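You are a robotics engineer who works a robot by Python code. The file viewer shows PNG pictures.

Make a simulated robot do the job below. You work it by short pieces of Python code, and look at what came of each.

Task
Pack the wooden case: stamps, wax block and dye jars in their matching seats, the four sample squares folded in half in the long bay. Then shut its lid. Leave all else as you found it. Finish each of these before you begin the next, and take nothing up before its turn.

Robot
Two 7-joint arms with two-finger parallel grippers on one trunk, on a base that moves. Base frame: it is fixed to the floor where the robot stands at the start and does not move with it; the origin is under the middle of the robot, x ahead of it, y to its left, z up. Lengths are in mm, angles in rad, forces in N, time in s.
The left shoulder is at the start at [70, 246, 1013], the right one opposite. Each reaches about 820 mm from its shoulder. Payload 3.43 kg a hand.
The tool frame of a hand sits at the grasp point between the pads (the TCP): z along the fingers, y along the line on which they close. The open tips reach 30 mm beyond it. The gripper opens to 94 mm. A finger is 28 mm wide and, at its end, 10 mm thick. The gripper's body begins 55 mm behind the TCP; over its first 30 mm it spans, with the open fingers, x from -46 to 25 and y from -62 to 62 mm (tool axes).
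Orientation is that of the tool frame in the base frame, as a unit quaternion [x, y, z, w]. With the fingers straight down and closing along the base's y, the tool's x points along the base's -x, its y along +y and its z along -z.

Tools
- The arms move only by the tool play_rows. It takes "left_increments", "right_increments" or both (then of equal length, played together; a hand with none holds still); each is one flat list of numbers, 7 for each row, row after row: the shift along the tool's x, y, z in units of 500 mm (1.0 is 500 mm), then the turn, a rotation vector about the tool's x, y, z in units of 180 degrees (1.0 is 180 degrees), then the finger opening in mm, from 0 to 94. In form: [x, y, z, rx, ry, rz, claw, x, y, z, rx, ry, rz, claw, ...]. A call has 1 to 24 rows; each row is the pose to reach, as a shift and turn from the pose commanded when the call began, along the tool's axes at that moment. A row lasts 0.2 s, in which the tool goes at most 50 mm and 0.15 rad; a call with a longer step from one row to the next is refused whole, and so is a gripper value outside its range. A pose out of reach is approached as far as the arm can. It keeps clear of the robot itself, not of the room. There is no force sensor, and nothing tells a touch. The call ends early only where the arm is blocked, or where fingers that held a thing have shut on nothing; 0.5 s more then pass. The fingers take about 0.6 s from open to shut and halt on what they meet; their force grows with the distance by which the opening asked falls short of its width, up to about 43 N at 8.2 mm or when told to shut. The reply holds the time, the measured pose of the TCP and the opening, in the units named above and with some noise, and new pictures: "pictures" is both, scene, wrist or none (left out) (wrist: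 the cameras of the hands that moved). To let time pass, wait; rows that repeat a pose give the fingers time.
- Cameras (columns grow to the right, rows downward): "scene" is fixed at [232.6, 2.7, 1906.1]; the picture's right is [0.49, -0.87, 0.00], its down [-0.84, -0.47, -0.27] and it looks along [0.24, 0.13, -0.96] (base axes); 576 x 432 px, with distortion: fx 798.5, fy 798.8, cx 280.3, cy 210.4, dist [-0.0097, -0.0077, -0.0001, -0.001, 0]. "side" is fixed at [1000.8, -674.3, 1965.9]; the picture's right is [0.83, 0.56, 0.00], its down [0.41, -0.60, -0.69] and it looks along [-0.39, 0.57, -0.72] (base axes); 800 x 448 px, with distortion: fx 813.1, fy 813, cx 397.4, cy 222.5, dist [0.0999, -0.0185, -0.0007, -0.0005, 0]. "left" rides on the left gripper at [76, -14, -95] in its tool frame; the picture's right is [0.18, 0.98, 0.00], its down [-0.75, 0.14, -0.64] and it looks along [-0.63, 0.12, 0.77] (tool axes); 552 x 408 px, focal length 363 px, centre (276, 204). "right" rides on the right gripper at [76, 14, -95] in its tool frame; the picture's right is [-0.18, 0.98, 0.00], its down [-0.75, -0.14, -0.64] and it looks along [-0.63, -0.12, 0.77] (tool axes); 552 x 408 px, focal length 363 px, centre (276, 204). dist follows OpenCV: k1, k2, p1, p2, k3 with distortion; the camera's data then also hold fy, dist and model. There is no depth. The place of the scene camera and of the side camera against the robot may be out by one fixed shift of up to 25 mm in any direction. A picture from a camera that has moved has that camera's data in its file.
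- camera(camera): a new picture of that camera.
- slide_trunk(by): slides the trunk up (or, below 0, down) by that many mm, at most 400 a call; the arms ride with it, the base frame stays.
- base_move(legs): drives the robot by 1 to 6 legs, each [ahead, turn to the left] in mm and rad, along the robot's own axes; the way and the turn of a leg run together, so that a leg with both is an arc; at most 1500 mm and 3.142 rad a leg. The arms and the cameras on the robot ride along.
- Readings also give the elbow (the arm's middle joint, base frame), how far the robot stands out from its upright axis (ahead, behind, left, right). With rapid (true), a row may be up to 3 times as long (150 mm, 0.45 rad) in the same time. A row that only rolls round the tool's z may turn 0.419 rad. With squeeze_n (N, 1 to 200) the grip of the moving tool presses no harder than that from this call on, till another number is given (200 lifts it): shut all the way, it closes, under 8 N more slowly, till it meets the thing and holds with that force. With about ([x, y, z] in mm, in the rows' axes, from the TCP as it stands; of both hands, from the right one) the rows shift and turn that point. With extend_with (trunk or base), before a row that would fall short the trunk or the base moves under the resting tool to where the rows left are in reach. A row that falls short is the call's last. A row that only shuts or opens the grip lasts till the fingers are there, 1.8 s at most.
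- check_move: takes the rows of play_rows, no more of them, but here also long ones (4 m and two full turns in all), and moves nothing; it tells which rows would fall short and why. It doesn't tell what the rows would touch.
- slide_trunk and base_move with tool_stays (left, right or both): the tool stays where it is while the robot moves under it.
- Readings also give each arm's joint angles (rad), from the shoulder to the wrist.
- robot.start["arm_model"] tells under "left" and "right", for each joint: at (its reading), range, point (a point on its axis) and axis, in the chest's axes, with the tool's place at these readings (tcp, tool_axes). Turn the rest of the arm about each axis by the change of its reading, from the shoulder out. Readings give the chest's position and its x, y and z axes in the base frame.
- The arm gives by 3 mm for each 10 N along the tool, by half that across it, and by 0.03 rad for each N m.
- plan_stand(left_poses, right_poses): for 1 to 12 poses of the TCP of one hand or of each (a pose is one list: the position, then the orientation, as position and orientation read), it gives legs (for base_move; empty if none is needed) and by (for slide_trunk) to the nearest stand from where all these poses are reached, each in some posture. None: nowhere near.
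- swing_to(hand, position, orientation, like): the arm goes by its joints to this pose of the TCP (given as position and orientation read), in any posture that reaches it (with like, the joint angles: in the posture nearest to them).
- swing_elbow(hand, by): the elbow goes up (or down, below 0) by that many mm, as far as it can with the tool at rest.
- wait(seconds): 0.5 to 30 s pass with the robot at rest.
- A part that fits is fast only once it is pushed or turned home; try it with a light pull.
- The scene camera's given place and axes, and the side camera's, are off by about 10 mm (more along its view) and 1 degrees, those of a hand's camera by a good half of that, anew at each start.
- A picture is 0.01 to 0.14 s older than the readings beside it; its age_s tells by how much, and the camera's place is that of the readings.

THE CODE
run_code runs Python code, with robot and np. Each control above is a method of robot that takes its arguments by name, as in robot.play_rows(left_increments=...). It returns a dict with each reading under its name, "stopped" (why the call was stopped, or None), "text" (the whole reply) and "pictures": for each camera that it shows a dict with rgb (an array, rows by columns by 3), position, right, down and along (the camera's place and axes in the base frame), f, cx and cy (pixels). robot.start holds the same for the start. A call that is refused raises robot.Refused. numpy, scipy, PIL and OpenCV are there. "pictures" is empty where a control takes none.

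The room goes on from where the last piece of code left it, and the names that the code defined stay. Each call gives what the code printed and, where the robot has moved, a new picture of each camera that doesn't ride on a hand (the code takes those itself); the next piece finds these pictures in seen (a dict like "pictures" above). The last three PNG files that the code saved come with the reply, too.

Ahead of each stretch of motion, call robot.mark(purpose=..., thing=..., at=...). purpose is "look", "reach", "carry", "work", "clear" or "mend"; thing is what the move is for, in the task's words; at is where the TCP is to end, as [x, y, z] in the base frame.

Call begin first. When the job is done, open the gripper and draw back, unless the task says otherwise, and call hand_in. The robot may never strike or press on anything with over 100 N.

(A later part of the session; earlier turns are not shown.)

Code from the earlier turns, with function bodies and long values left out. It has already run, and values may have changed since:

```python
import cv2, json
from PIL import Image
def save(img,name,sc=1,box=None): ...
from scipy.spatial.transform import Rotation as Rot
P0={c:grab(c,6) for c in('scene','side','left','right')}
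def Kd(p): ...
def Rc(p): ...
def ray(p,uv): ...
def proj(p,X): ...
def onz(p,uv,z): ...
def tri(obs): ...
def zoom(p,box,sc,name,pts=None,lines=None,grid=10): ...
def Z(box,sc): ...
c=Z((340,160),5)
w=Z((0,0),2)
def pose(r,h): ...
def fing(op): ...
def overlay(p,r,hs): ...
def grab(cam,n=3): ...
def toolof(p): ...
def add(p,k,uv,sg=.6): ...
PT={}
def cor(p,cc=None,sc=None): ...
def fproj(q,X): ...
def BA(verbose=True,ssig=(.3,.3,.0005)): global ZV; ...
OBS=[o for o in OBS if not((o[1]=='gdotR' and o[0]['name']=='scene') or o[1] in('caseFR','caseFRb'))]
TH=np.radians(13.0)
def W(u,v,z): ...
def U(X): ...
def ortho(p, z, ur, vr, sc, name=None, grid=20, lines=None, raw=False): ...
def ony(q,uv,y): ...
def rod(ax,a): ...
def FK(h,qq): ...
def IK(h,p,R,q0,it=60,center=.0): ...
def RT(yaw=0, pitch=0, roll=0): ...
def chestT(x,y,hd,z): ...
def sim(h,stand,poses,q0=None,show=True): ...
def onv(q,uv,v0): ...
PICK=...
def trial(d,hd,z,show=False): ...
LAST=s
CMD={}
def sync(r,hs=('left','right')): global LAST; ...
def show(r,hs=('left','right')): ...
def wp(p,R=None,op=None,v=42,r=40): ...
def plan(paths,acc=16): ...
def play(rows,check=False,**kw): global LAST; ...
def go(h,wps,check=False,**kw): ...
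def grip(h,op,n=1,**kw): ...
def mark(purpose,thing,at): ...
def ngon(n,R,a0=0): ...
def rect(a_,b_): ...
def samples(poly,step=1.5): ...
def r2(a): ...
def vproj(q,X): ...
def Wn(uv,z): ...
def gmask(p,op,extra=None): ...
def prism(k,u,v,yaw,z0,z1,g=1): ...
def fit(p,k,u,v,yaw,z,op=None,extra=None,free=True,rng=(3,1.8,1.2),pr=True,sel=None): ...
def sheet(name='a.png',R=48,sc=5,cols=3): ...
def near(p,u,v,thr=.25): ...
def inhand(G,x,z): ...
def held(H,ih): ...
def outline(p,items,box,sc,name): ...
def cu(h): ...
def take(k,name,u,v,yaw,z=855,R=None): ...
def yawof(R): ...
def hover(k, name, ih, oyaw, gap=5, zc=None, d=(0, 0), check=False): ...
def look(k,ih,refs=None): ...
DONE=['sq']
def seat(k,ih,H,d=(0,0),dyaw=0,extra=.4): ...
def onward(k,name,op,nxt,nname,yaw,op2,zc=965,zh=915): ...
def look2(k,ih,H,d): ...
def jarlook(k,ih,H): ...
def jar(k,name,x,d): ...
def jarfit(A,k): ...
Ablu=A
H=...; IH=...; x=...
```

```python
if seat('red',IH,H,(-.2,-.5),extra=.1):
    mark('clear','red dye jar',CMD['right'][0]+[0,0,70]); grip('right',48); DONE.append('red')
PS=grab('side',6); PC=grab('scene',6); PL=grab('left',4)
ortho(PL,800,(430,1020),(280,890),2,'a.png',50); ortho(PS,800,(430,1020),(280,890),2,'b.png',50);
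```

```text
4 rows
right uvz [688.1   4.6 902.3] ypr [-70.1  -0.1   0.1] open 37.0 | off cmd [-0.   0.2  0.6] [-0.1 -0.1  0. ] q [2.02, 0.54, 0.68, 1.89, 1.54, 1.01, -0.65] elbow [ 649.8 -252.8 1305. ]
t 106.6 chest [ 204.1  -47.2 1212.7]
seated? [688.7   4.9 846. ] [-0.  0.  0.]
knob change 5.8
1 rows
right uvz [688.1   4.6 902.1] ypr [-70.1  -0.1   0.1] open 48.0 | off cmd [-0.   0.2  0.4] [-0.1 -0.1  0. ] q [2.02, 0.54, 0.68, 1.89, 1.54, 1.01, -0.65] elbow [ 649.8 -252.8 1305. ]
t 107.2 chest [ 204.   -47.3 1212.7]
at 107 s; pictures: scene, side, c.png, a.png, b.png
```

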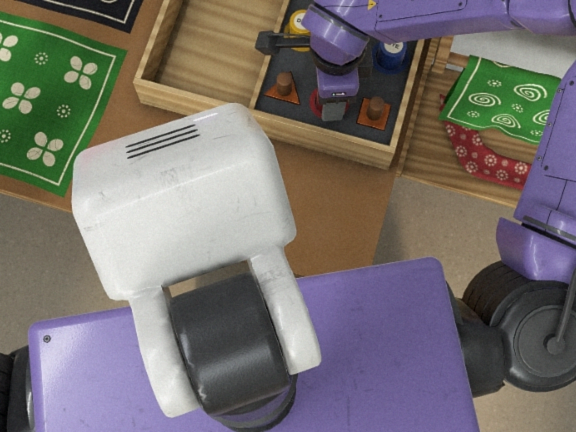

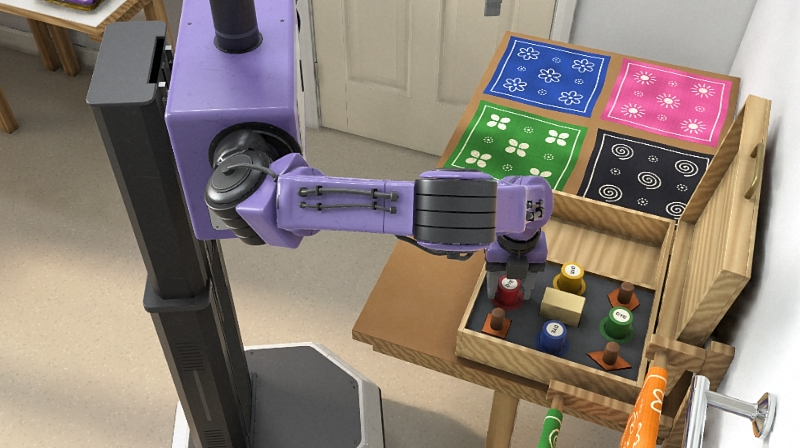

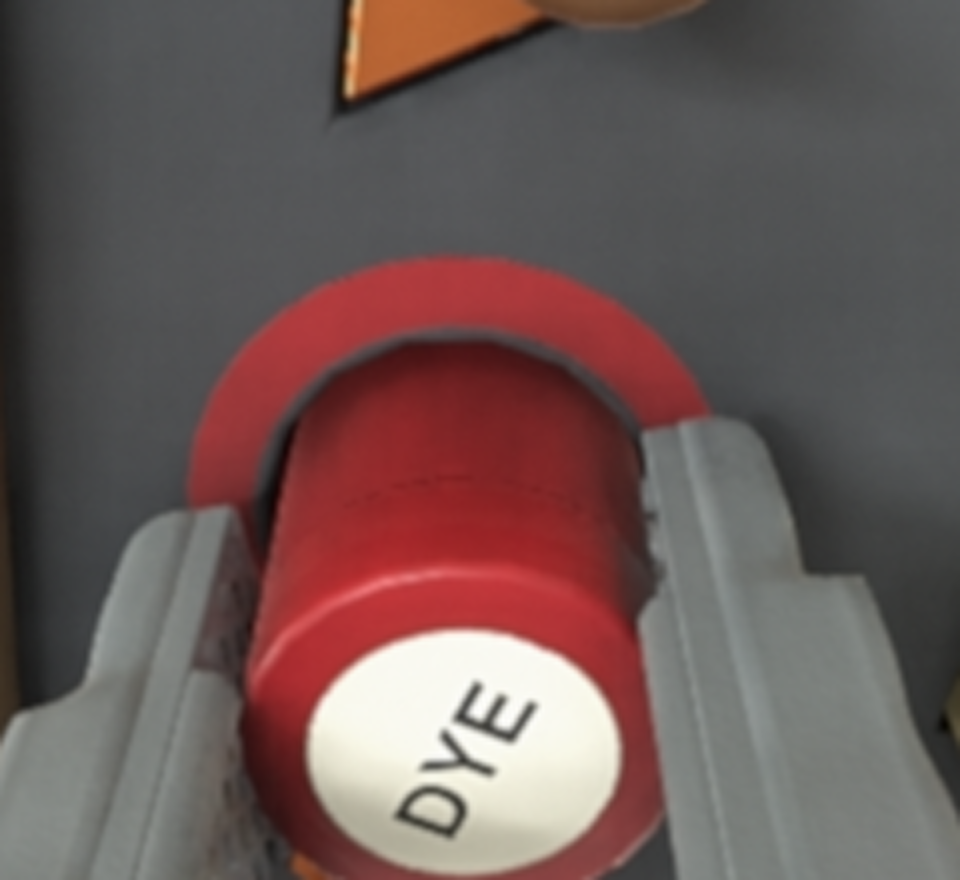

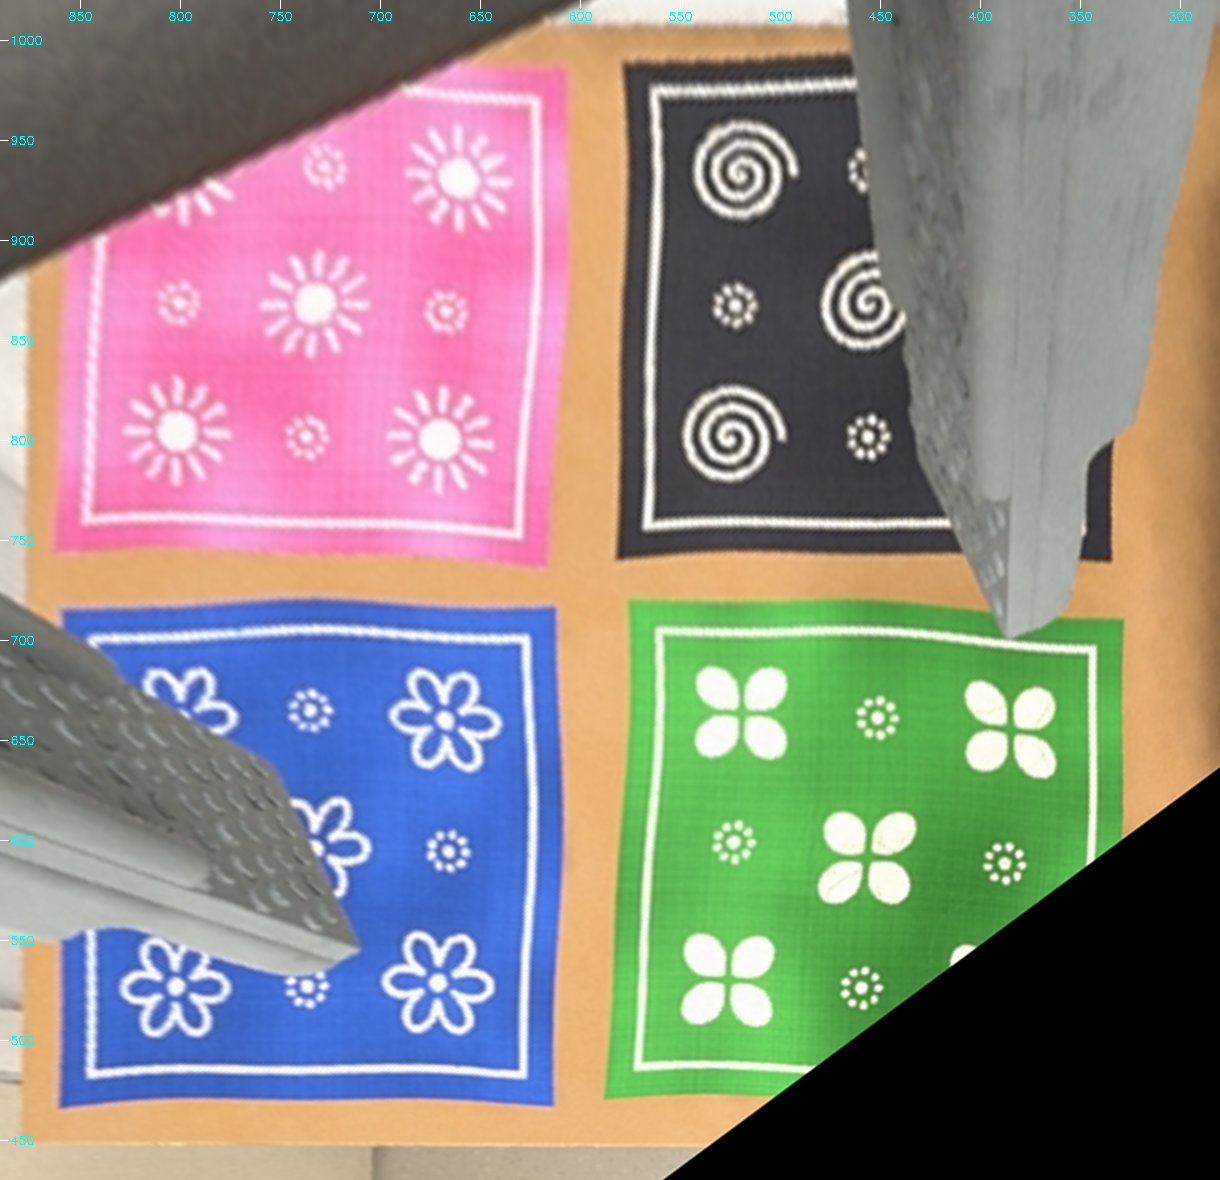

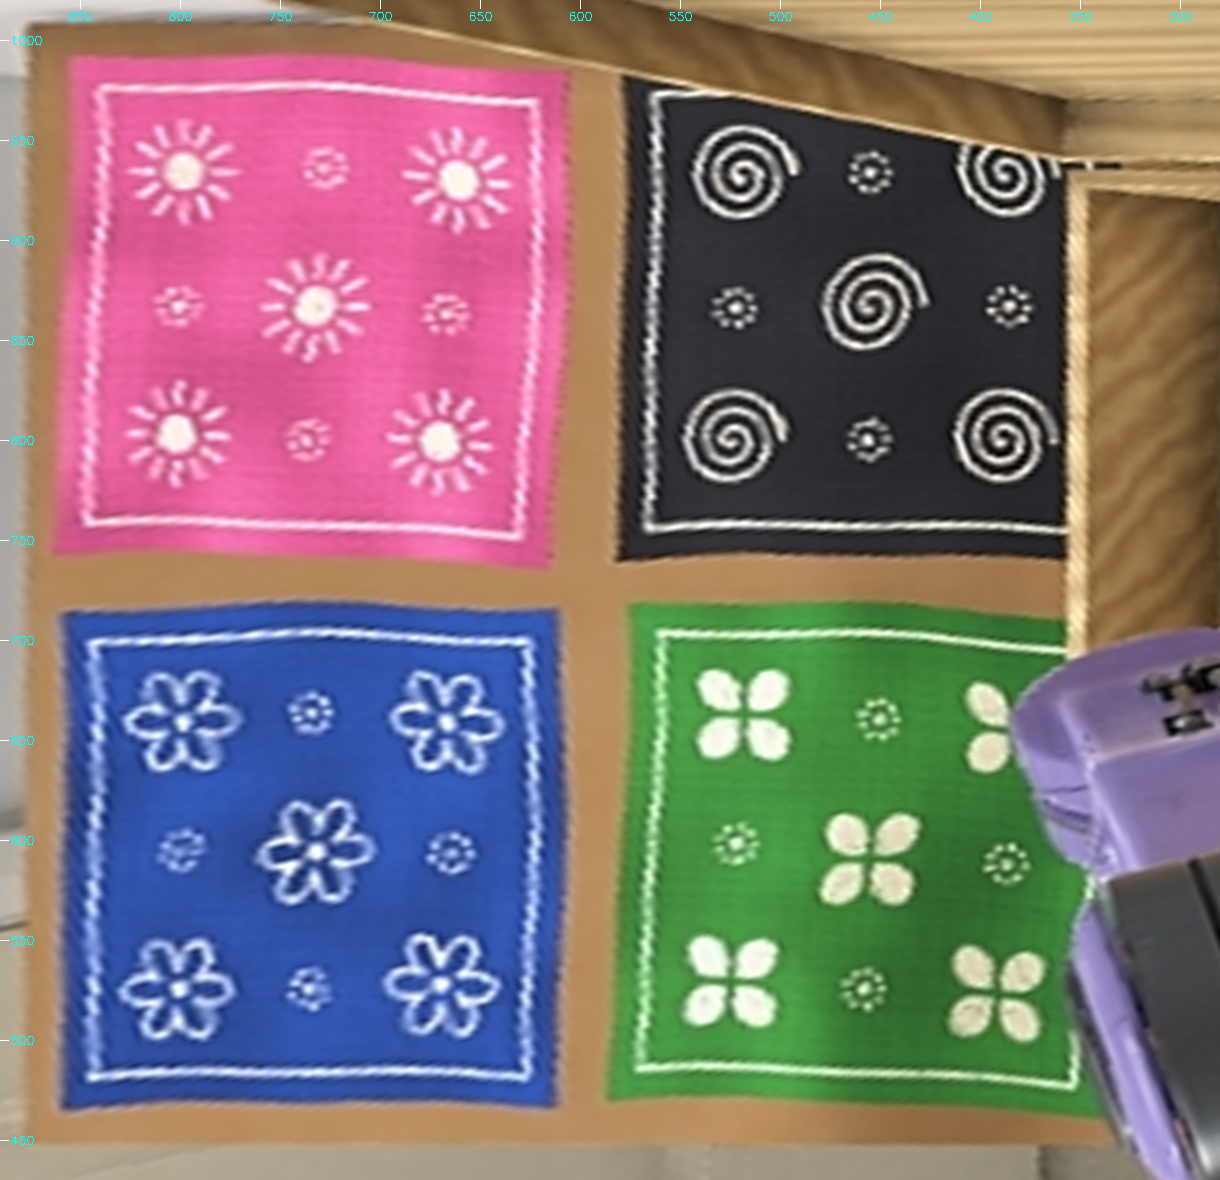

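```python
X,e=tri([(cor(Ablu),w(864,149)),(cor(P0['side']),c(896,103)),(cor(PC),(135,79))]); print('rim corner',U(X),e)
print('inner corner',U(onz(cor(Ablu),[w(886,201)],X[2])))
print('floor',onv(cor(P0['side']),[c(1200,332),c(1400,385)],265))
CL=dict(green=(590.5,457.8,-2.5),blue=(591,736,0),black=(863.5,456,-.8),pink=(864,734.7,-1.9))
D=88
TASK={k:dict(left=(u,v+D,829),right=(u,v-D,829)) for k,(u,v,a_) in CL.items()}
TASK['bay']=dict(left=(780+D,150,850),right=(780-D,150,850)); TASK['entry']=dict(left=(780+D,270,985),right=(780-D,270,985))
def okh(ub,vb,z,hd,T,lift=0):
    m=1e9
    for h,sg in(('left',1),('right',-1)):
        sh=np.array([ub,vb])+r2(hd)@[70,sg*246]; d=np.array(T[h][:2])-sh; br=(np.degrees(np.arctan2(d[1],d[0]))-hd)*-sg
        for l in(0,lift):
            r=np.hypot(np.linalg.norm(d),z-T[h][2]-l-190); m=min(m,r-290,610-r,(50-br)*3)
        x=r2(-hd)@(np.array(T[h][:2])-[ub,vb]); m=min(m,x[0]-130-90)
    return m
res=[]
for z in(1113,1213,1258):
  for ub in range(260,371,10):
    for vb in range(380,560,10):
        hs=np.arange(-70,71,2); M={k:np.array([okh(ub,vb,z,hd,TASK[k],140) for hd in hs]) for k in CL}
        M['bay']=np.array([min(okh(ub,vb,z,hd,TASK['bay']),okh(ub,vb,z,hd,TASK['entry'])) for hd in hs])
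        res.append((min(m.max() for m in M.values()),z,ub,vb,{k:(int(hs[m>0].min()),int(hs[m.argmax()]),int(hs[m>0].max()),round(m.max())) if m.max()>0 else None for k,m in M.items()}))
res.sort(key=lambda r:-r[0])
for r in res[:12]: print(round(r[0]),*r[1:])
for z in(1113,1213,1258): print([r for r in res if r[1]==z][0])
```

```text
rim corner [634.9 279.2 872. ] [2.1, 1.4, 3.0]
inner corner [[642.  271.8 872. ]]
floor [[765.9 265.  808.5]
 [842.4 265.  808.2]]
9 1113 270 510 {'green': (-8, -6, -4, 12), 'blue': (12, 32, 42, 45), 'black': (-14, -4, 8, 50), 'pink': (12, 14, 16, 14), 'bay': (-52, -50, -48, 9)}
8 1113 270 500 {'green': (-8, -6, -4, 9), 'blue': (12, 34, 44, 48), 'black': (-14, -2, 8, 50), 'pink': (14, 14, 16, 8), 'bay': (-52, -48, -46, 10)}
7 1113 270 520 {'green': (-10, -8, -6, 14), 'blue': (10, 30, 40, 43), 'black': (-14, -4, 6, 51), 'pink': (10, 14, 16, 15), 'bay': (-54, -50, -50, 7)}
7 1113 270 530 {'green': (-12, -8, -6, 14), 'blue': (10, 28, 38, 40), 'black': (-16, -4, 6, 47), 'pink': (10, 12, 16, 17), 'bay': (-52, -52, -52, 7)}
7 1113 280 520 {'green': (-8, -8, -8, 7), 'blue': (12, 30, 40, 38), 'black': (-18, -4, 8, 60), 'pink': (8, 14, 18, 25), 'bay': (-54, -50, -48, 12)}
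6 1113 290 550 {'green': (-12, -12, -12, 6), 'blue': (14, 26, 32, 30), 'black': (-20, -6, 8, 65), 'pink': (2, 12, 22, 45), 'bay': (-56, -54, -52, 11)}
6 1113 280 530 {'green': (-10, -10, -8, 6), 'blue': (12, 28, 38, 36), 'black': (-18, -4, 8, 56), 'pink': (8, 14, 18, 26), 'bay': (-56, -52, -50, 10)}
6 1113 280 540 {'green': (-12, -10, -8, 10), 'blue': (12, 28, 36, 35), 'black': (-18, -6, 8, 56), 'pink': (6, 12, 18, 31), 'bay': (-54, -52, -52, 6)}
4 1113 260 510 {'green': (-10, -6, -2, 21), 'blue': (10, 32, 44, 50), 'black': (-12, -4, 6, 41), 'pink': (14, 14, 14, 4), 'bay': (-52, -50, -48, 8)}
3 1113 270 490 {'green': (-6, -4, -2, 11), 'blue': (14, 36, 46, 50), 'black': (-14, -2, 10, 53), 'pink': (14, 16, 16, 3), 'bay': (-50, -46, -44, 12)}
3 1113 280 510 {'green': (-8, -6, -6, 3), 'blue': (14, 32, 42, 40), 'black': (-16, -4, 10, 60), 'pink': (10, 14, 18, 22), 'bay': (-52, -48, -46, 12)}
2 1113 280 490 {'green': (-4, -4, -4, 2), 'blue': (16, 36, 46, 45), 'black': (-16, -2, 12, 63), 'pink': (12, 16, 18, 13), 'bay': (-50, -46, -42, 12)}
(np.float64(8.580710591070911), 1113, 270, 510, {'green': (-8, -6, -4, 12), 'blue': (12, 32, 42, 45), 'black': (-14, -4, 8, 50), 'pink': (12, 14, 16, 14), 'bay': (-52, -50, -48, 9)})
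(np.float64(-0.16877184384759403), 1213, 290, 520, {'green': None, 'blue': (14, 32, 40, 34), 'black': (-14, -4, 6, 43), 'pink': (12, 14, 16, 10), 'bay': (-54, -52, -52, 7)})
(np.float64(-1.3188138835825498), 1258, 310, 530, {'green': None, 'blue': (18, 32, 38, 28), 'black': (-14, -6, 4, 40), 'pink': (12, 14, 16, 13), 'bay': (-54, -54, -54, 1)})
at 107 s; pictures: none, as the robot has not moved
```

```python
def back(B,L,hd):
    # stand from which the arc [L, B.hd-hd] leads to B
    dh=np.radians(B[2]-hd); ch=L*np.sinc(dh/2/np.pi); m=np.radians((B[2]+hd)/2)
    return np.array([B[0]-ch*np.cos(m),B[1]-ch*np.sin(m),hd])
def okv(ub,vb,z,hd,T,lift=0):
    m=np.full(np.shape(hd),1e9); c_,s_=np.cos(np.radians(hd)),np.sin(np.radians(hd))
    for h,sg in(('left',1),('right',-1)):
        dx=T[h][0]-ub; dy=T[h][1]-vb; x=c_*dx+s_*dy; y=-s_*dx+c_*dy; X=x-70; Y=(y-sg*246)*-sg; br=np.degrees(np.arctan2(Y,X))
        for l in(0,lift):
            r=np.sqrt(X*X+Y*Y+(z-T[h][2]-l-190)**2); m=np.minimum(np.minimum(m,r-290),np.minimum(610-r,(50-br)*3))
        m=np.minimum(m,x-220)
    return np.minimum(m,(385-ub))
LL,HH=np.meshgrid(np.arange(-120,161,10.),np.arange(-50,51,2.))
res=[]
for z in(1113,1163,1213):
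  for ub in range(280,361,10):
    for vb in range(380,620,15):
      for hb in range(-62,-25,3):
        mb=min(okv(ub,vb,z,hb,TASK['bay']),okv(ub,vb,z,hb,TASK['entry']))
        if mb<15: continue
        S=back((ub,vb,hb),LL,HH); o={};mm=mb
        for k in CL:
            M=okv(S[0],S[1],z,S[2],TASK[k],140); sc=np.minimum(M,40)-np.abs(HH-hb)*.15-np.abs(LL)*.02; i=np.unravel_index(sc.argmax(),sc.shape)
            o[k]=(int(LL[i]),int(HH[i]),round(M[i])); mm=min(mm,M[i])
        res.append((round(float(mm)),z,ub,vb,hb,round(float(mb)),o))
res.sort(key=lambda r:-r[0])
for z in(1113,1163,1213):
    for r in [r for r in res if r[1]==z][:5]: print(r)
```

```text
(28, 1113, 350, 470, -35, 28, {'green': (160, -14, 47), 'blue': (160, 20, 41), 'black': (10, -20, 41), 'pink': (10, 14, 42)})
(27, 1113, 350, 455, -32, 27, {'green': (160, -12, 45), 'blue': (160, 22, 42), 'black': (10, -18, 44), 'pink': (10, 18, 45)})
(27, 1113, 350, 485, -38, 27, {'green': (160, -18, 42), 'blue': (160, 18, 41), 'black': (10, -20, 44), 'pink': (10, 12, 44)})
(26, 1113, 350, 440, -29, 26, {'green': (160, -10, 44), 'blue': (140, 26, 40), 'black': (10, -18, 40), 'pink': (10, 20, 45)})
(26, 1113, 350, 500, -41, 26, {'green': (160, -20, 46), 'blue': (160, 16, 41), 'black': (10, -22, 41), 'pink': (10, 10, 44)})
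(25, 1163, 360, 470, -35, 25, {'green': (160, -12, 44), 'blue': (160, 22, 42), 'black': (20, -18, 41), 'pink': (20, 16, 41)})
(25, 1163, 360, 485, -38, 25, {'green': (160, -14, 47), 'blue': (160, 20, 42), 'black': (20, -18, 43), 'pink': (20, 14, 43)})
(25, 1163, 360, 500, -41, 25, {'green': (160, -18, 43), 'blue': (160, 18, 42), 'black': (20, -20, 41), 'pink': (20, 12, 44)})
(25, 1163, 360, 515, -44, 25, {'green': (160, -22, 40), 'blue': (160, 16, 42), 'black': (20, -20, 42), 'pink': (20, 10, 43)})
(24, 1163, 340, 440, -32, 24, {'green': (160, -12, 42), 'blue': (160, 22, 42), 'black': (0, -14, 45), 'pink': (-10, 20, 35)})
(22, 1213, 360, 425, -29, 22, {'green': (160, -6, 45), 'blue': (160, 26, 41), 'black': (20, -10, 44), 'pink': (0, 22, 25)})
(22, 1213, 360, 440, -32, 22, {'green': (160, -8, 45), 'blue': (150, 26, 41), 'black': (20, -12, 42), 'pink': (10, 20, 27)})
(22, 1213, 360, 455, -35, 22, {'green': (160, -10, 47), 'blue': (140, 26, 40), 'black': (20, -12, 43), 'pink': (10, 20, 33)})
(21, 1213, 360, 470, -38, 21, {'green': (160, -14, 41), 'blue': (160, 22, 42), 'black': (20, -14, 43), 'pink': (10, 18, 34)})
(21, 1213, 360, 485, -41, 21, {'green': (160, -16, 45), 'blue': (160, 20, 42), 'black': (20, -14, 43), 'pink': (20, 18, 38)})
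at 107 s; pictures: none, as the robot has not moved
```

```python
BST=np.array([355,450,-34.]); ARC=dict(green=(160,-10),black=(15,-13),blue=(140,26),pink=(0,20))
ST={k:back(BST,*a_) for k,a_ in ARC.items()}; print(ST)
def stT(S,z=1212.5): return W(S[0],S[1],z),Rot.from_euler('z',TH+np.radians(S[2])).as_matrix()
def pair(u,v,z,psi,d=D):
    # psi: tool yaw; the left hand is on the tool's back side
    e=r2(psi)@[1,0]; return dict(left=(W(u+d*e[0],v+d*e[1],z),RT(psi)),right=(W(u-d*e[0],v-d*e[1],z),RT(psi)))
def toB(S,u,v,psi):
    p=np.array(BST[:2])+r2(BST[2]-S[2])@(np.array([u,v])-S[:2]); return p[0],p[1],psi+BST[2]-S[2]
for k in CL: print(k,np.round(toB(ST[k],CL[k][0],CL[k][1],90)))
qn={h:np.array(LAST[h+'_joint angles']) for h in('left','right')}
for h in('left','right'):
    c_,Rk=stT(ST['green']); p,R=pair(*CL['green'][:2],900,90)[h]; sols=[]
    for q5,q6 in((1.6,1.3),(-.6,-1.3)):
        for q7 in(-2.3,0,2.3):
            qq,e,P=IK(h,Rk.T@(p-c_),Rk.T@R,np.r_[2,.3,.85,2,q5,q6,q7],it=100)
            if e<1 and not any(np.abs(qq-x).max()<.5 for x in sols): sols.append(qq)
    for q_ in sols:
        print(h,'start',q_.round(2).tolist()); 
        for k in('green','black','blue','pink'):
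            o=sim(h,stT(ST[k]),[(k,*pair(*CL[k][:2],829,90)[h]),('up',*pair(*CL[k][:2],990,90)[h])],q_,show=False)
            o+=sim(h,stT(BST),[('entry',*pair(780,270,985,0)[h]),('bay',*pair(780,150,850,0)[h])],o[-1][2],show=False)
            print('   ',k,[(round(x[0]),round(float(x[1]),2),round(float(x[2][6]),1)) for x in o])
```

```text
{'green': array([207.7, 509.5, -10. ]), 'black': array([341.3, 455.9, -13. ]), 'blue': array([221.6, 459.3,  26. ]), 'pink': array([355., 450.,  20.])}
green [684. 247.  66.]
blue [779. 268.  30.]
black [843. 263.  69.]
pink [885. 206.  36.]
left start [1.99, 0.47, 0.78, 2.13, 1.33, 1.03, -0.17]
    green [(0, 0.5, -0.1), (0, 0.3, -0.3), (0, 0.87, -2.0), (0, 0.41, -2.1)]
    black [(0, 0.84, -0.6), (0, 0.66, -0.8), (0, 0.87, -2.0), (0, 0.41, -2.1)]
    blue [(0, 0.86, -1.3), (0, 0.69, -1.4), (0, 0.86, -2.0), (0, 0.4, -2.1)]
    pink [(0, 0.7, -1.7), (0, 0.8, -1.7), (0, 0.87, -2.0), (0, 0.41, -2.1)]
left start [1.76, 0.63, 1.0, 2.13, -1.32, -1.3, -2.68]
    green [(0, 0.31, -2.7), (0, 0.3, -2.7), (231, 0.02, -3.0), (422, 0.02, -3.0)]
    black [(42, 0.02, -3.0), (0, 0.28, -2.7), (231, 0.02, -3.0), (422, 0.02, -3.0)]
    blue [(224, 0.02, -3.0), (31, 0.02, -3.0), (231, 0.02, -3.0), (422, 0.02, -3.0)]
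    pink [(295, 0.02, -3.0), (165, 0.02, -3.0), (231, 0.02, -3.0), (422, 0.02, -3.0)]
left start [2.4, -0.17, 0.38, 2.13, -0.4, -0.34, 2.69]
    green [(0, 0.11, 2.7), (0, 0.3, 2.7), (0, 0.7, 1.6), (0, 0.34, 1.6)]
    black [(0, 0.51, 2.5), (0, 0.5, 2.5), (0, 0.71, 1.7), (0, 0.34, 1.6)]
    blue [(0, 0.55, 2.1), (0, 0.59, 2.1), (0, 0.71, 1.7), (0, 0.34, 1.6)]
    pink [(0, 0.55, 1.9), (0, 0.63, 2.0), (0, 0.72, 1.7), (0, 0.34, 1.6)]
right start [1.95, 0.35, 0.82, 1.98, 1.44, 1.04, 2.55]
    green [(0, 0.36, 2.6), (0, 0.46, 2.4), (72, 0.02, 3.0), (16, 0.02, 3.0)]
    black [(0, 0.34, 2.1), (0, 0.44, 2.0), (11, 0.02, 3.0), (0, 0.33, 2.7)]
    blue [(0, 0.32, 2.7), (0, 0.38, 2.6), (0, 0.16, 2.8), (0, 0.33, 2.7)]
    pink [(0, 0.35, 2.6), (0, 0.46, 2.5), (72, 0.02, 3.0), (16, 0.02, 3.0)]
right start [2.27, -0.05, 0.5, 1.98, -0.67, -0.55, -0.48]
    green [(0, 0.35, -0.3), (0, 0.46, -0.4), (0, 0.33, 1.0), (0, 0.43, 0.8)]
    black [(0, 0.32, -0.5), (0, 0.43, -0.3), (0, 0.35, 1.0), (0, 0.44, 0.8)]
    blue [(0, 0.34, 0.5), (0, 0.52, 0.5), (0, 0.35, 1.0), (0, 0.44, 0.8)]
    pink [(0, 0.32, 0.0), (0, 0.43, 0.1), (0, 0.35, 1.0), (0, 0.44, 0.8)]
right start [1.57, 0.57, 1.21, 1.98, -1.29, -1.47, 0.11]
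    green [(0, 0.65, 0.1), (0, 0.46, 0.1), (0, 0.59, 1.4), (0, 0.78, 1.1)]
    black [(0, 0.43, -0.3), (0, 0.54, -0.1), (0, 0.59, 1.4), (0, 0.79, 1.1)]
    blue [(0, 0.64, 0.7), (0, 0.69, 0.8), (0, 0.61, 1.4), (0, 0.8, 1.1)]
    pink [(0, 0.46, 0.2), (0, 0.56, 0.4), (0, 0.6, 1.4), (0, 0.8, 1.1)]
at 107 s; pictures: none, as the robot has not moved
```

```python
c0=cu('right'); mark('clear','red dye jar',W(630,15,1045))
go('right',[wp(W(*c0[:2],990),r=50),wp(W(630,15,1045))])
def chest(): return np.array(LAST['chest position']),np.array(LAST['chest axes']).T
c_,Rk=chest(); hd=np.degrees(np.arctan2(Rk[1,0],Rk[0,0])-TH); print(hd)
READY={}
for h,xy,q0 in(('right',(440,-130),[1.9,.4,1.,1.9,-1.2,-1.5,0]),('left',(420,220),[2,.5,.8,2.1,1.33,1.03,-.2])):
    p=c_+Rk@[xy[0],xy[1],0]; p[2]=1045; R=RT(hd+100)
    qq,e,P=IK(h,Rk.T@(p-c_),Rk.T@R,q0,it=100); print(h,U(p),qq.round(2).tolist(),e,U(c_+Rk@P[3]))
    q1=np.array(LAST[h+'_joint angles'])
    print(np.array([U(c_+Rk@FK(h,q1+(qq-q1)*t)[0]) for t in np.linspace(0,1,7)]).round().tolist())
    READY[h]=(p,R,qq)
```

```text
7 rows
right uvz [ 629.2   15.3 1045. ] ypr [-70.1  -0.1   0.1] open 48.0 | off cmd [-0.8  0.3  0. ] [-0.1 -0.1  0. ] q [2.37, 0.6, 0.81, 2.11, 1.7, 1.28, -0.68] elbow [ 608.  -287.1 1379. ]
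t 109.1 chest [ 204.1  -47.2 1212.3]
25.735870889149947
right [ 656.9   26.7 1045. ] [2.07, 0.72, 1.1, 2.0, -0.82, -1.56, -0.13] 7.326116960049404e-05 [ 640.3 -299.4 1313. ]
[[630.0, 15.0, 1045.0], [691.0, 108.0, 1078.0], [676.0, 180.0, 1138.0], [608.0, 199.0, 1167.0], [554.0, 162.0, 1139.0], [567.0, 94.0, 1078.0], [657.0, 27.0, 1045.0]]
left [ 486.9  333.3 1045. ] [2.46, 0.88, 0.66, 2.15, 1.55, 1.4, -0.85] 7.370599855004084e-05 [ 197.6  457.8 1351.2]
[[496.0, 443.0, 1177.0], [552.0, 322.0, 1193.0], [613.0, 273.0, 1243.0], [665.0, 299.0, 1259.0], [673.0, 352.0, 1203.0], [610.0, 372.0, 1106.0], [487.0, 333.0, 1045.0]]
at 109 s; pictures: scene, side
```

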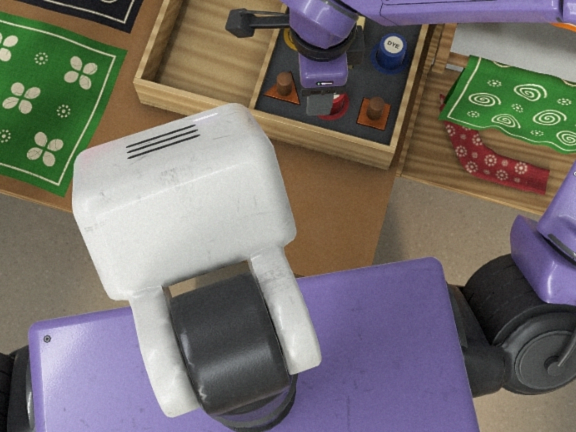

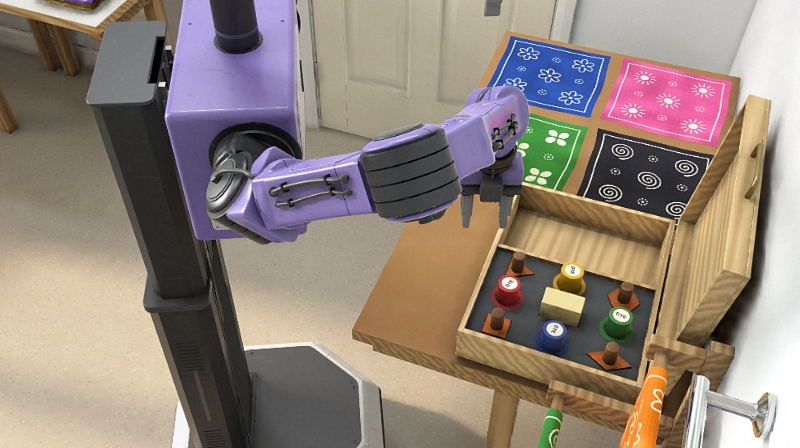

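```python
def base():
    c_,Rk=chest(); return np.r_[U(c_)[:2],np.degrees(np.arctan2(Rk[1,0],Rk[0,0])-TH)]
for h in('right','left'):
    p,R,qq=READY[h]; mark('reach','green sample square',p)
    r=robot.swing_to(hand=h,position=p.tolist(),orientation=Rot.from_matrix(R).as_quat().tolist(),like=qq.tolist()); sync(r); show(r,[h])
    assert not r['stopped']
b0=base(); S=ST['green']; d=S[:2]-b0[:2]; a1=np.degrees(np.arctan2(d[1],d[0]))
legs=[[0,np.radians(a1-b0[2])],[float(np.linalg.norm(d)),0],[0,np.radians(S[2]-a1)]]; print(legs)
mark('reach','green sample square',W(650,420,1045))
r=robot.base_move(legs=legs); sync(r); show(r); print(base()); STAND=2
A={h:grab(h) for h in('left','right')}
save(A['left']['rgb'],'a.png',1.6); save(A['right']['rgb'],'b.png',1.6)
```

```text
right uvz [ 656.6   27.1 1045. ] ypr [125.9   0.1   0.2] open 48.0 | off cmd [0. 0. 0.] [0. 0. 0.] q [2.11, 0.7, 1.05, 2.0, -0.8, -1.52, -0.16] elbow [ 637.7 -296.  1323. ]
t 112.7 chest [ 204.   -47.3 1212.5]
left uvz [ 487.2  333.5 1045.2] ypr [125.8  -0.1  -0.2] open 94.0 | off cmd [0. 0. 0.] [0. 0. 0.] q [2.46, 0.88, 0.67, 2.15, 1.54, 1.4, -0.85] elbow [ 197.2  458.4 1351. ]
t 116.9 chest [ 204.2  -47.3 1212.2]
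[[0, np.float64(1.1152459027124593)], [556.8557556239509, 0], [0, np.float64(-1.7389545107957194)]]
left uvz [ 672.5  645.8 1044.5] ypr [89.1 -0.1  0.1] open 94.0 | off cmd [0. 0. 0.] [0. 0. 0.] q [2.45, 0.88, 0.67, 2.14, 1.55, 1.4, -0.85] elbow [ 514.6  917.8 1351. ]
right uvz [ 625.1  297.9 1044.7] ypr [89.1  0.1  0.2] open 48.0 | off cmd [0. 0. 0.] [0. 0. 0.] q [2.11, 0.7, 1.05, 2.0, -0.8, -1.52, -0.16] elbow [ 415.1   50.9 1323. ]
t 127.1 chest [ 217.6  509.7 1212.2]
[217.6 509.7 -11. ]
at 127 s; pictures: scene, side, a.png, b.png
```

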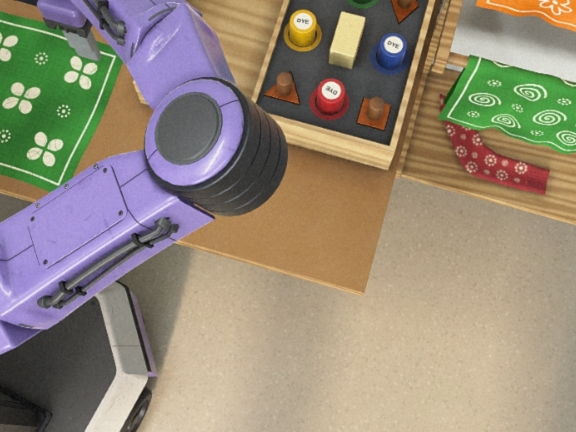

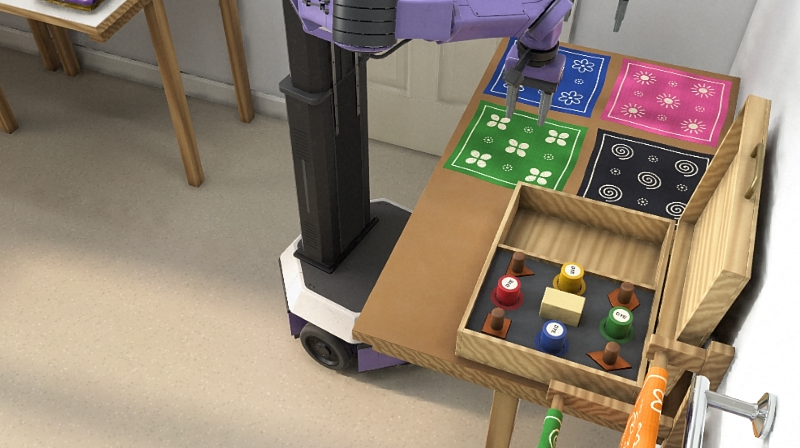

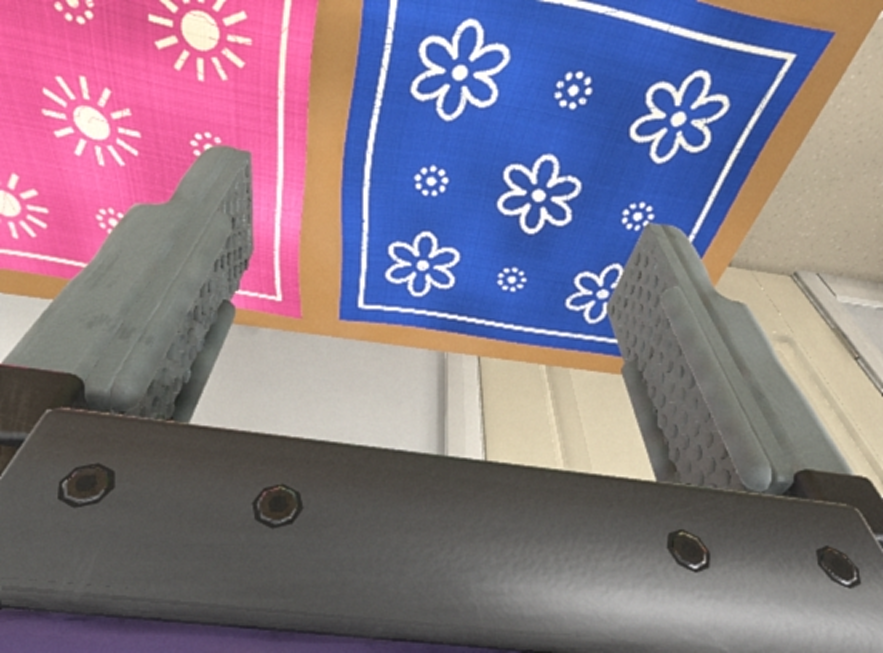

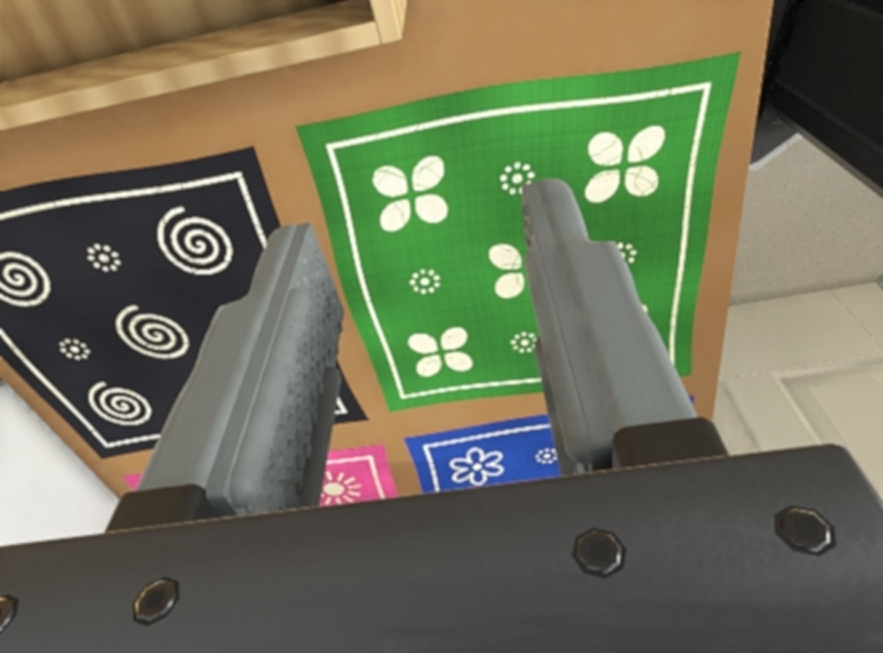

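```python
w16=Z((0,0),1.6)
for h,L in(('right',dict(gdotR=(517,178),gdB=(425,281),kdF=(103,257),kdL=(74,349))),('left',dict(bBR=(459,72),bFR=(679,118),bdR=(573,89),bdB=(431,180),pFR=(201,31),pC=(92,122)))):
    for k,uv in L.items():
        print(h,k,U(onz(cor(A[h]),[w16(*uv)],800))[0][:2]-U(PT[k])[:2]); add(A[h],k,w16(*uv),.8)
print('green corners',U(onz(cor(A['right']),[w16(297,126),w16(741,52),w16(389,410),w16(692,374)],800)))
print('blue corners',U(onz(cor(A['left']),[w16(835,32),w16(339,319)],800)))
def both(wl,**kw):
    # wl: list of (pair dict, opening, v, r)
    return play(plan({h:[wp(w_[0][h][0],w_[0][h][1],w_[1],w_[2],w_[3]) for w_ in wl] for h in('left','right')}),**kw)
u,v,a_=CL['green']
both([(pair(u,v,930,90+a_),50,42,60),(pair(u,v,829,90+a_),50,20,0)],check=True);
```

```text
right gdotR [ 1.1 -0.1]
right gdB [ 0.9 -0.7]
right kdF [ 67.5 -69.6]
right kdL [ 69.  -66.1]
left bBR [2.5 2. ]
left bFR [ 2.1 -0. ]
left bdR [2.4 1.5]
left bdB [2.4 1.9]
left pFR [2. 3.]
left pC [2.9 2.5]
green corners [[710.  328.8 800. ]
 [461.7 340.3 800. ]
 [720.3 573.2 800. ]
 [471.4 585.6 800. ]]
blue corners [[468.3 614.2 800. ]
 [717.1 860.7 800. ]]
11 rows: every row is in reach
at 127 s; pictures: scene, side
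```

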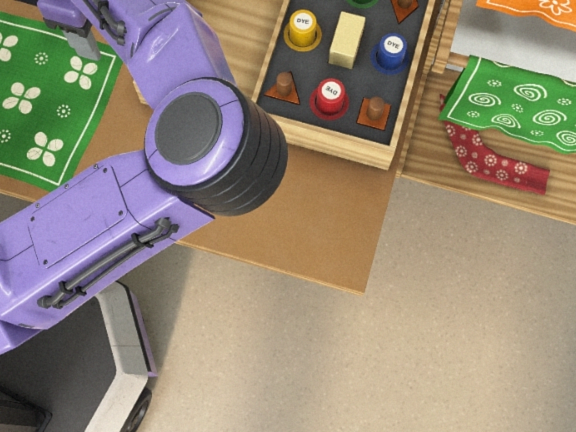

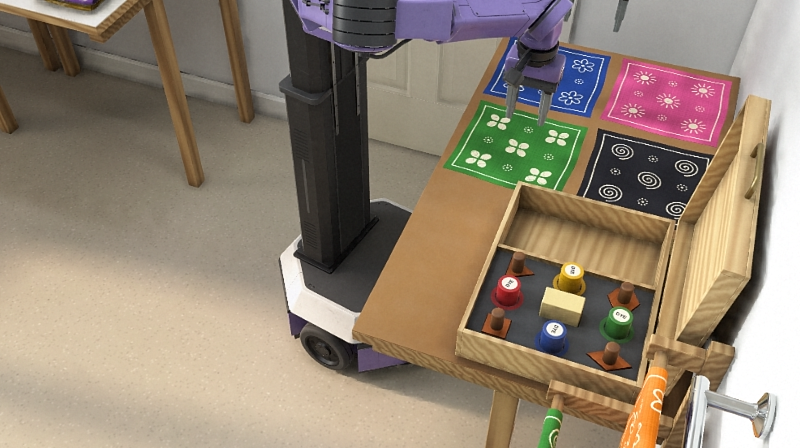

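```python
OBS=[o for o in OBS if not(o[0] is A['right'] and o[1] in('kdF','kdL'))]
u,v,a_=591,457.3,-2.6
mark('reach','green sample square',W(u,v,828))
both([(pair(u,v,930,90+a_),50,42,60),(pair(u,v,850,90+a_),50,25,5),(pair(u,v,828,90+a_),50,9,0)])
def views(n=2):
    V={h:grab(h,n) for h in('left','right','side')}
    Image.fromarray(np.hstack([cv2.resize(V[h]['rgb'],None,fx=1.5,fy=1.5,interpolation=cv2.INTER_CUBIC) for h in('left','right')])).save('a.png')
    zoom(V['side'],(420,20,780,310),4,'b.png',grid=0); return V
V=views()
```

```text
12 rows
left uvz [594.6 545.2 831.6] ypr [87.7  0.  -0.2] open 50.4 | off cmd [-0.4  0.   3.6] [ 0.  -0.2  0.3] q [1.81, 0.41, 0.71, 2.04, 1.17, 0.93, -0.07] elbow [ 617.8  782.1 1258. ]
right uvz [586.3 369.6 831.2] ypr [87.7 -0.2 -0. ] open 48.5 | off cmd [-0.7  0.2  3.2] [0.2 0.  0.3] q [1.68, 0.38, 0.88, 1.89, -1.4, -1.08, 0.09] elbow [ 496.4  118.4 1225. ]
t 130.2 chest [ 216.   509.7 1214.3]
at 130 s; pictures: scene, side, a.png, b.png
```

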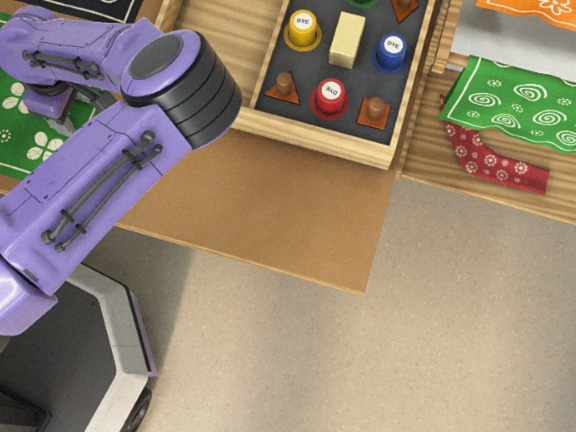

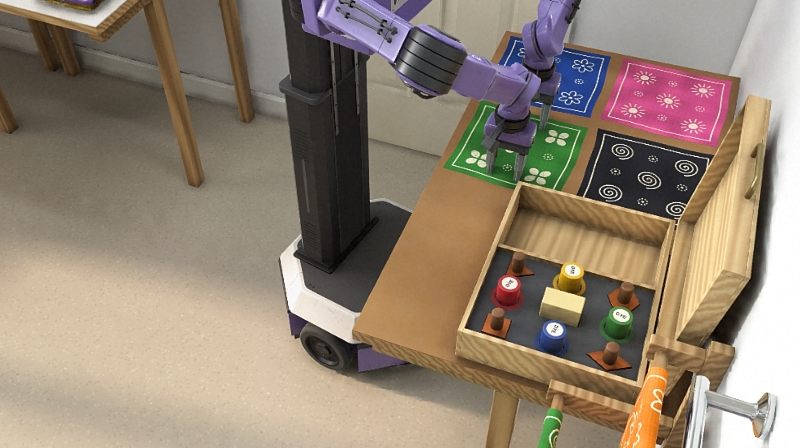

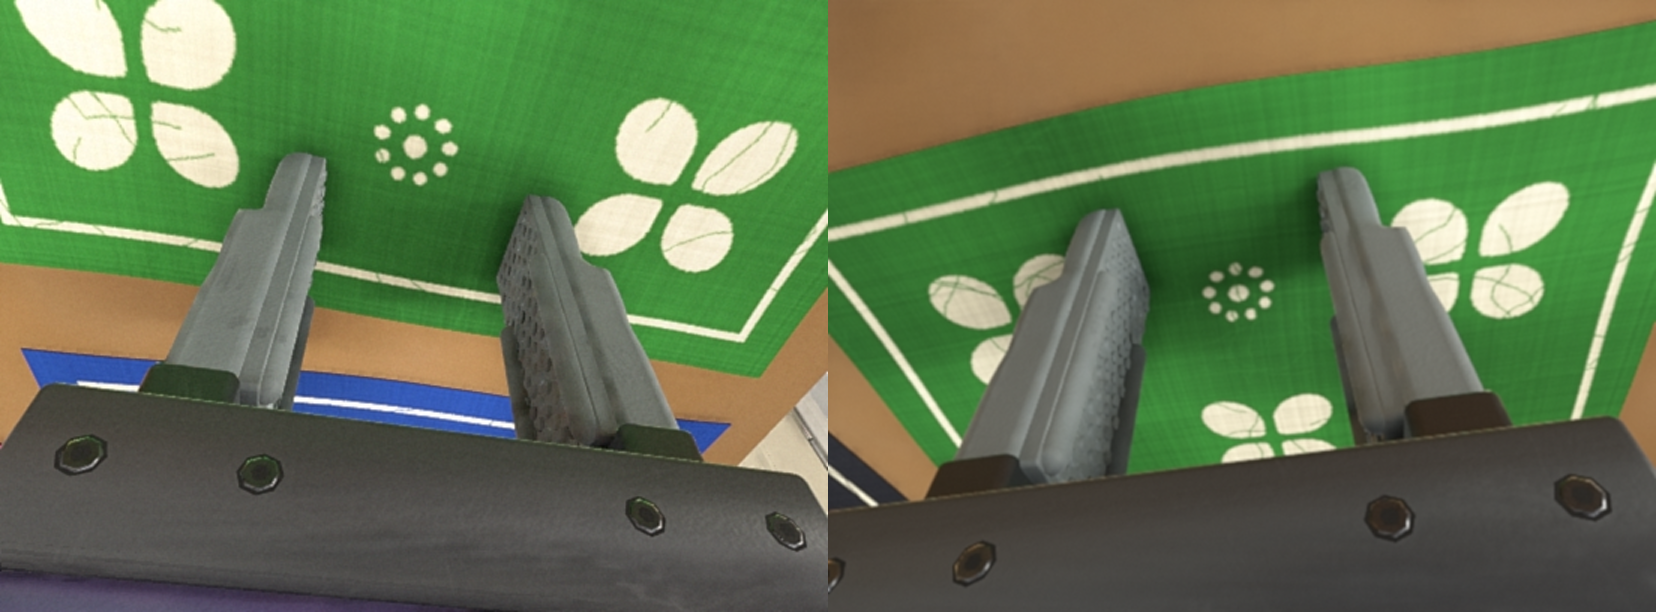

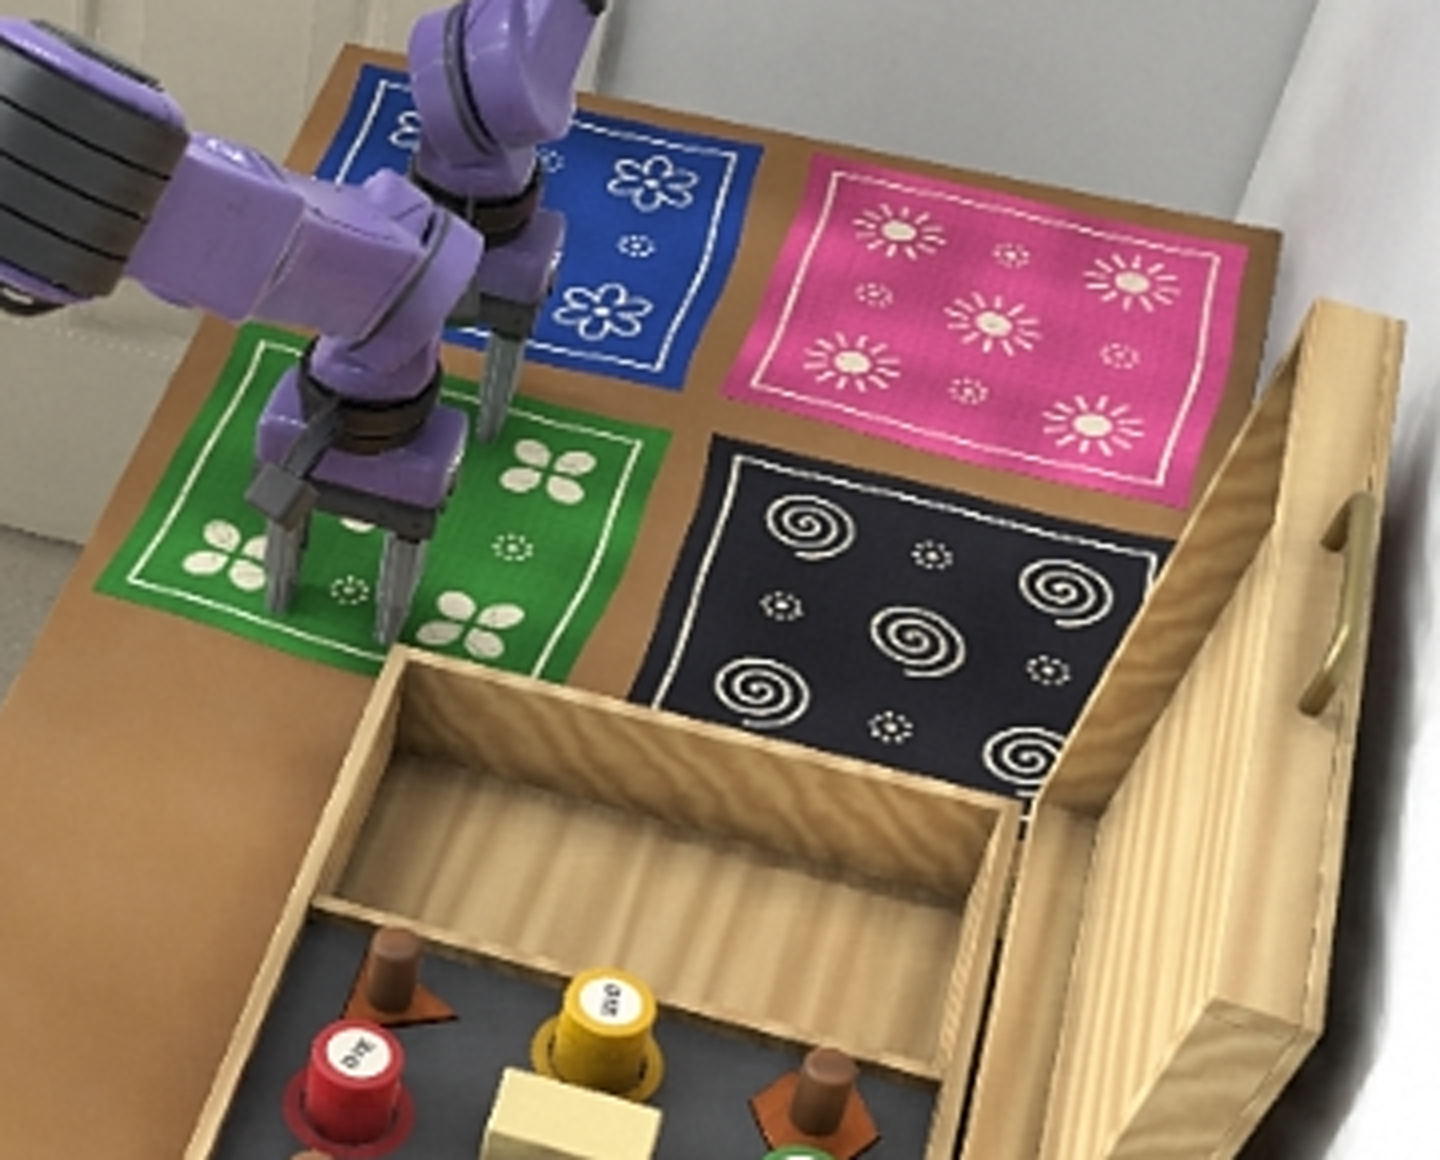

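```python
mark('work','green sample square',W(u,v,828))
grip(['left','right'],0,squeeze_n=200)
V=views()
```

```text
1 rows
left uvz [591.9 545.1 831.6] ypr [87.6  0.1 -0.1] open 1.8 | off cmd [-3.1 -0.1  3.6] [-0.1 -0.1  0.2] q [1.81, 0.41, 0.71, 2.05, 1.17, 0.93, -0.06] elbow [ 617.8  782.1 1258. ]
right uvz [585.2 370.9 831.3] ypr [87.2  0.1  0.1] open 2.2 | off cmd [-1.8  1.5  3.3] [-0.1  0.1 -0.2] q [1.68, 0.37, 0.88, 1.89, -1.39, -1.08, 0.1] elbow [ 497.8  120.1 1225. ]
t 132.2 chest [ 215.1  509.6 1214.1]
at 132 s; pictures: scene, side, a.png, b.png
```

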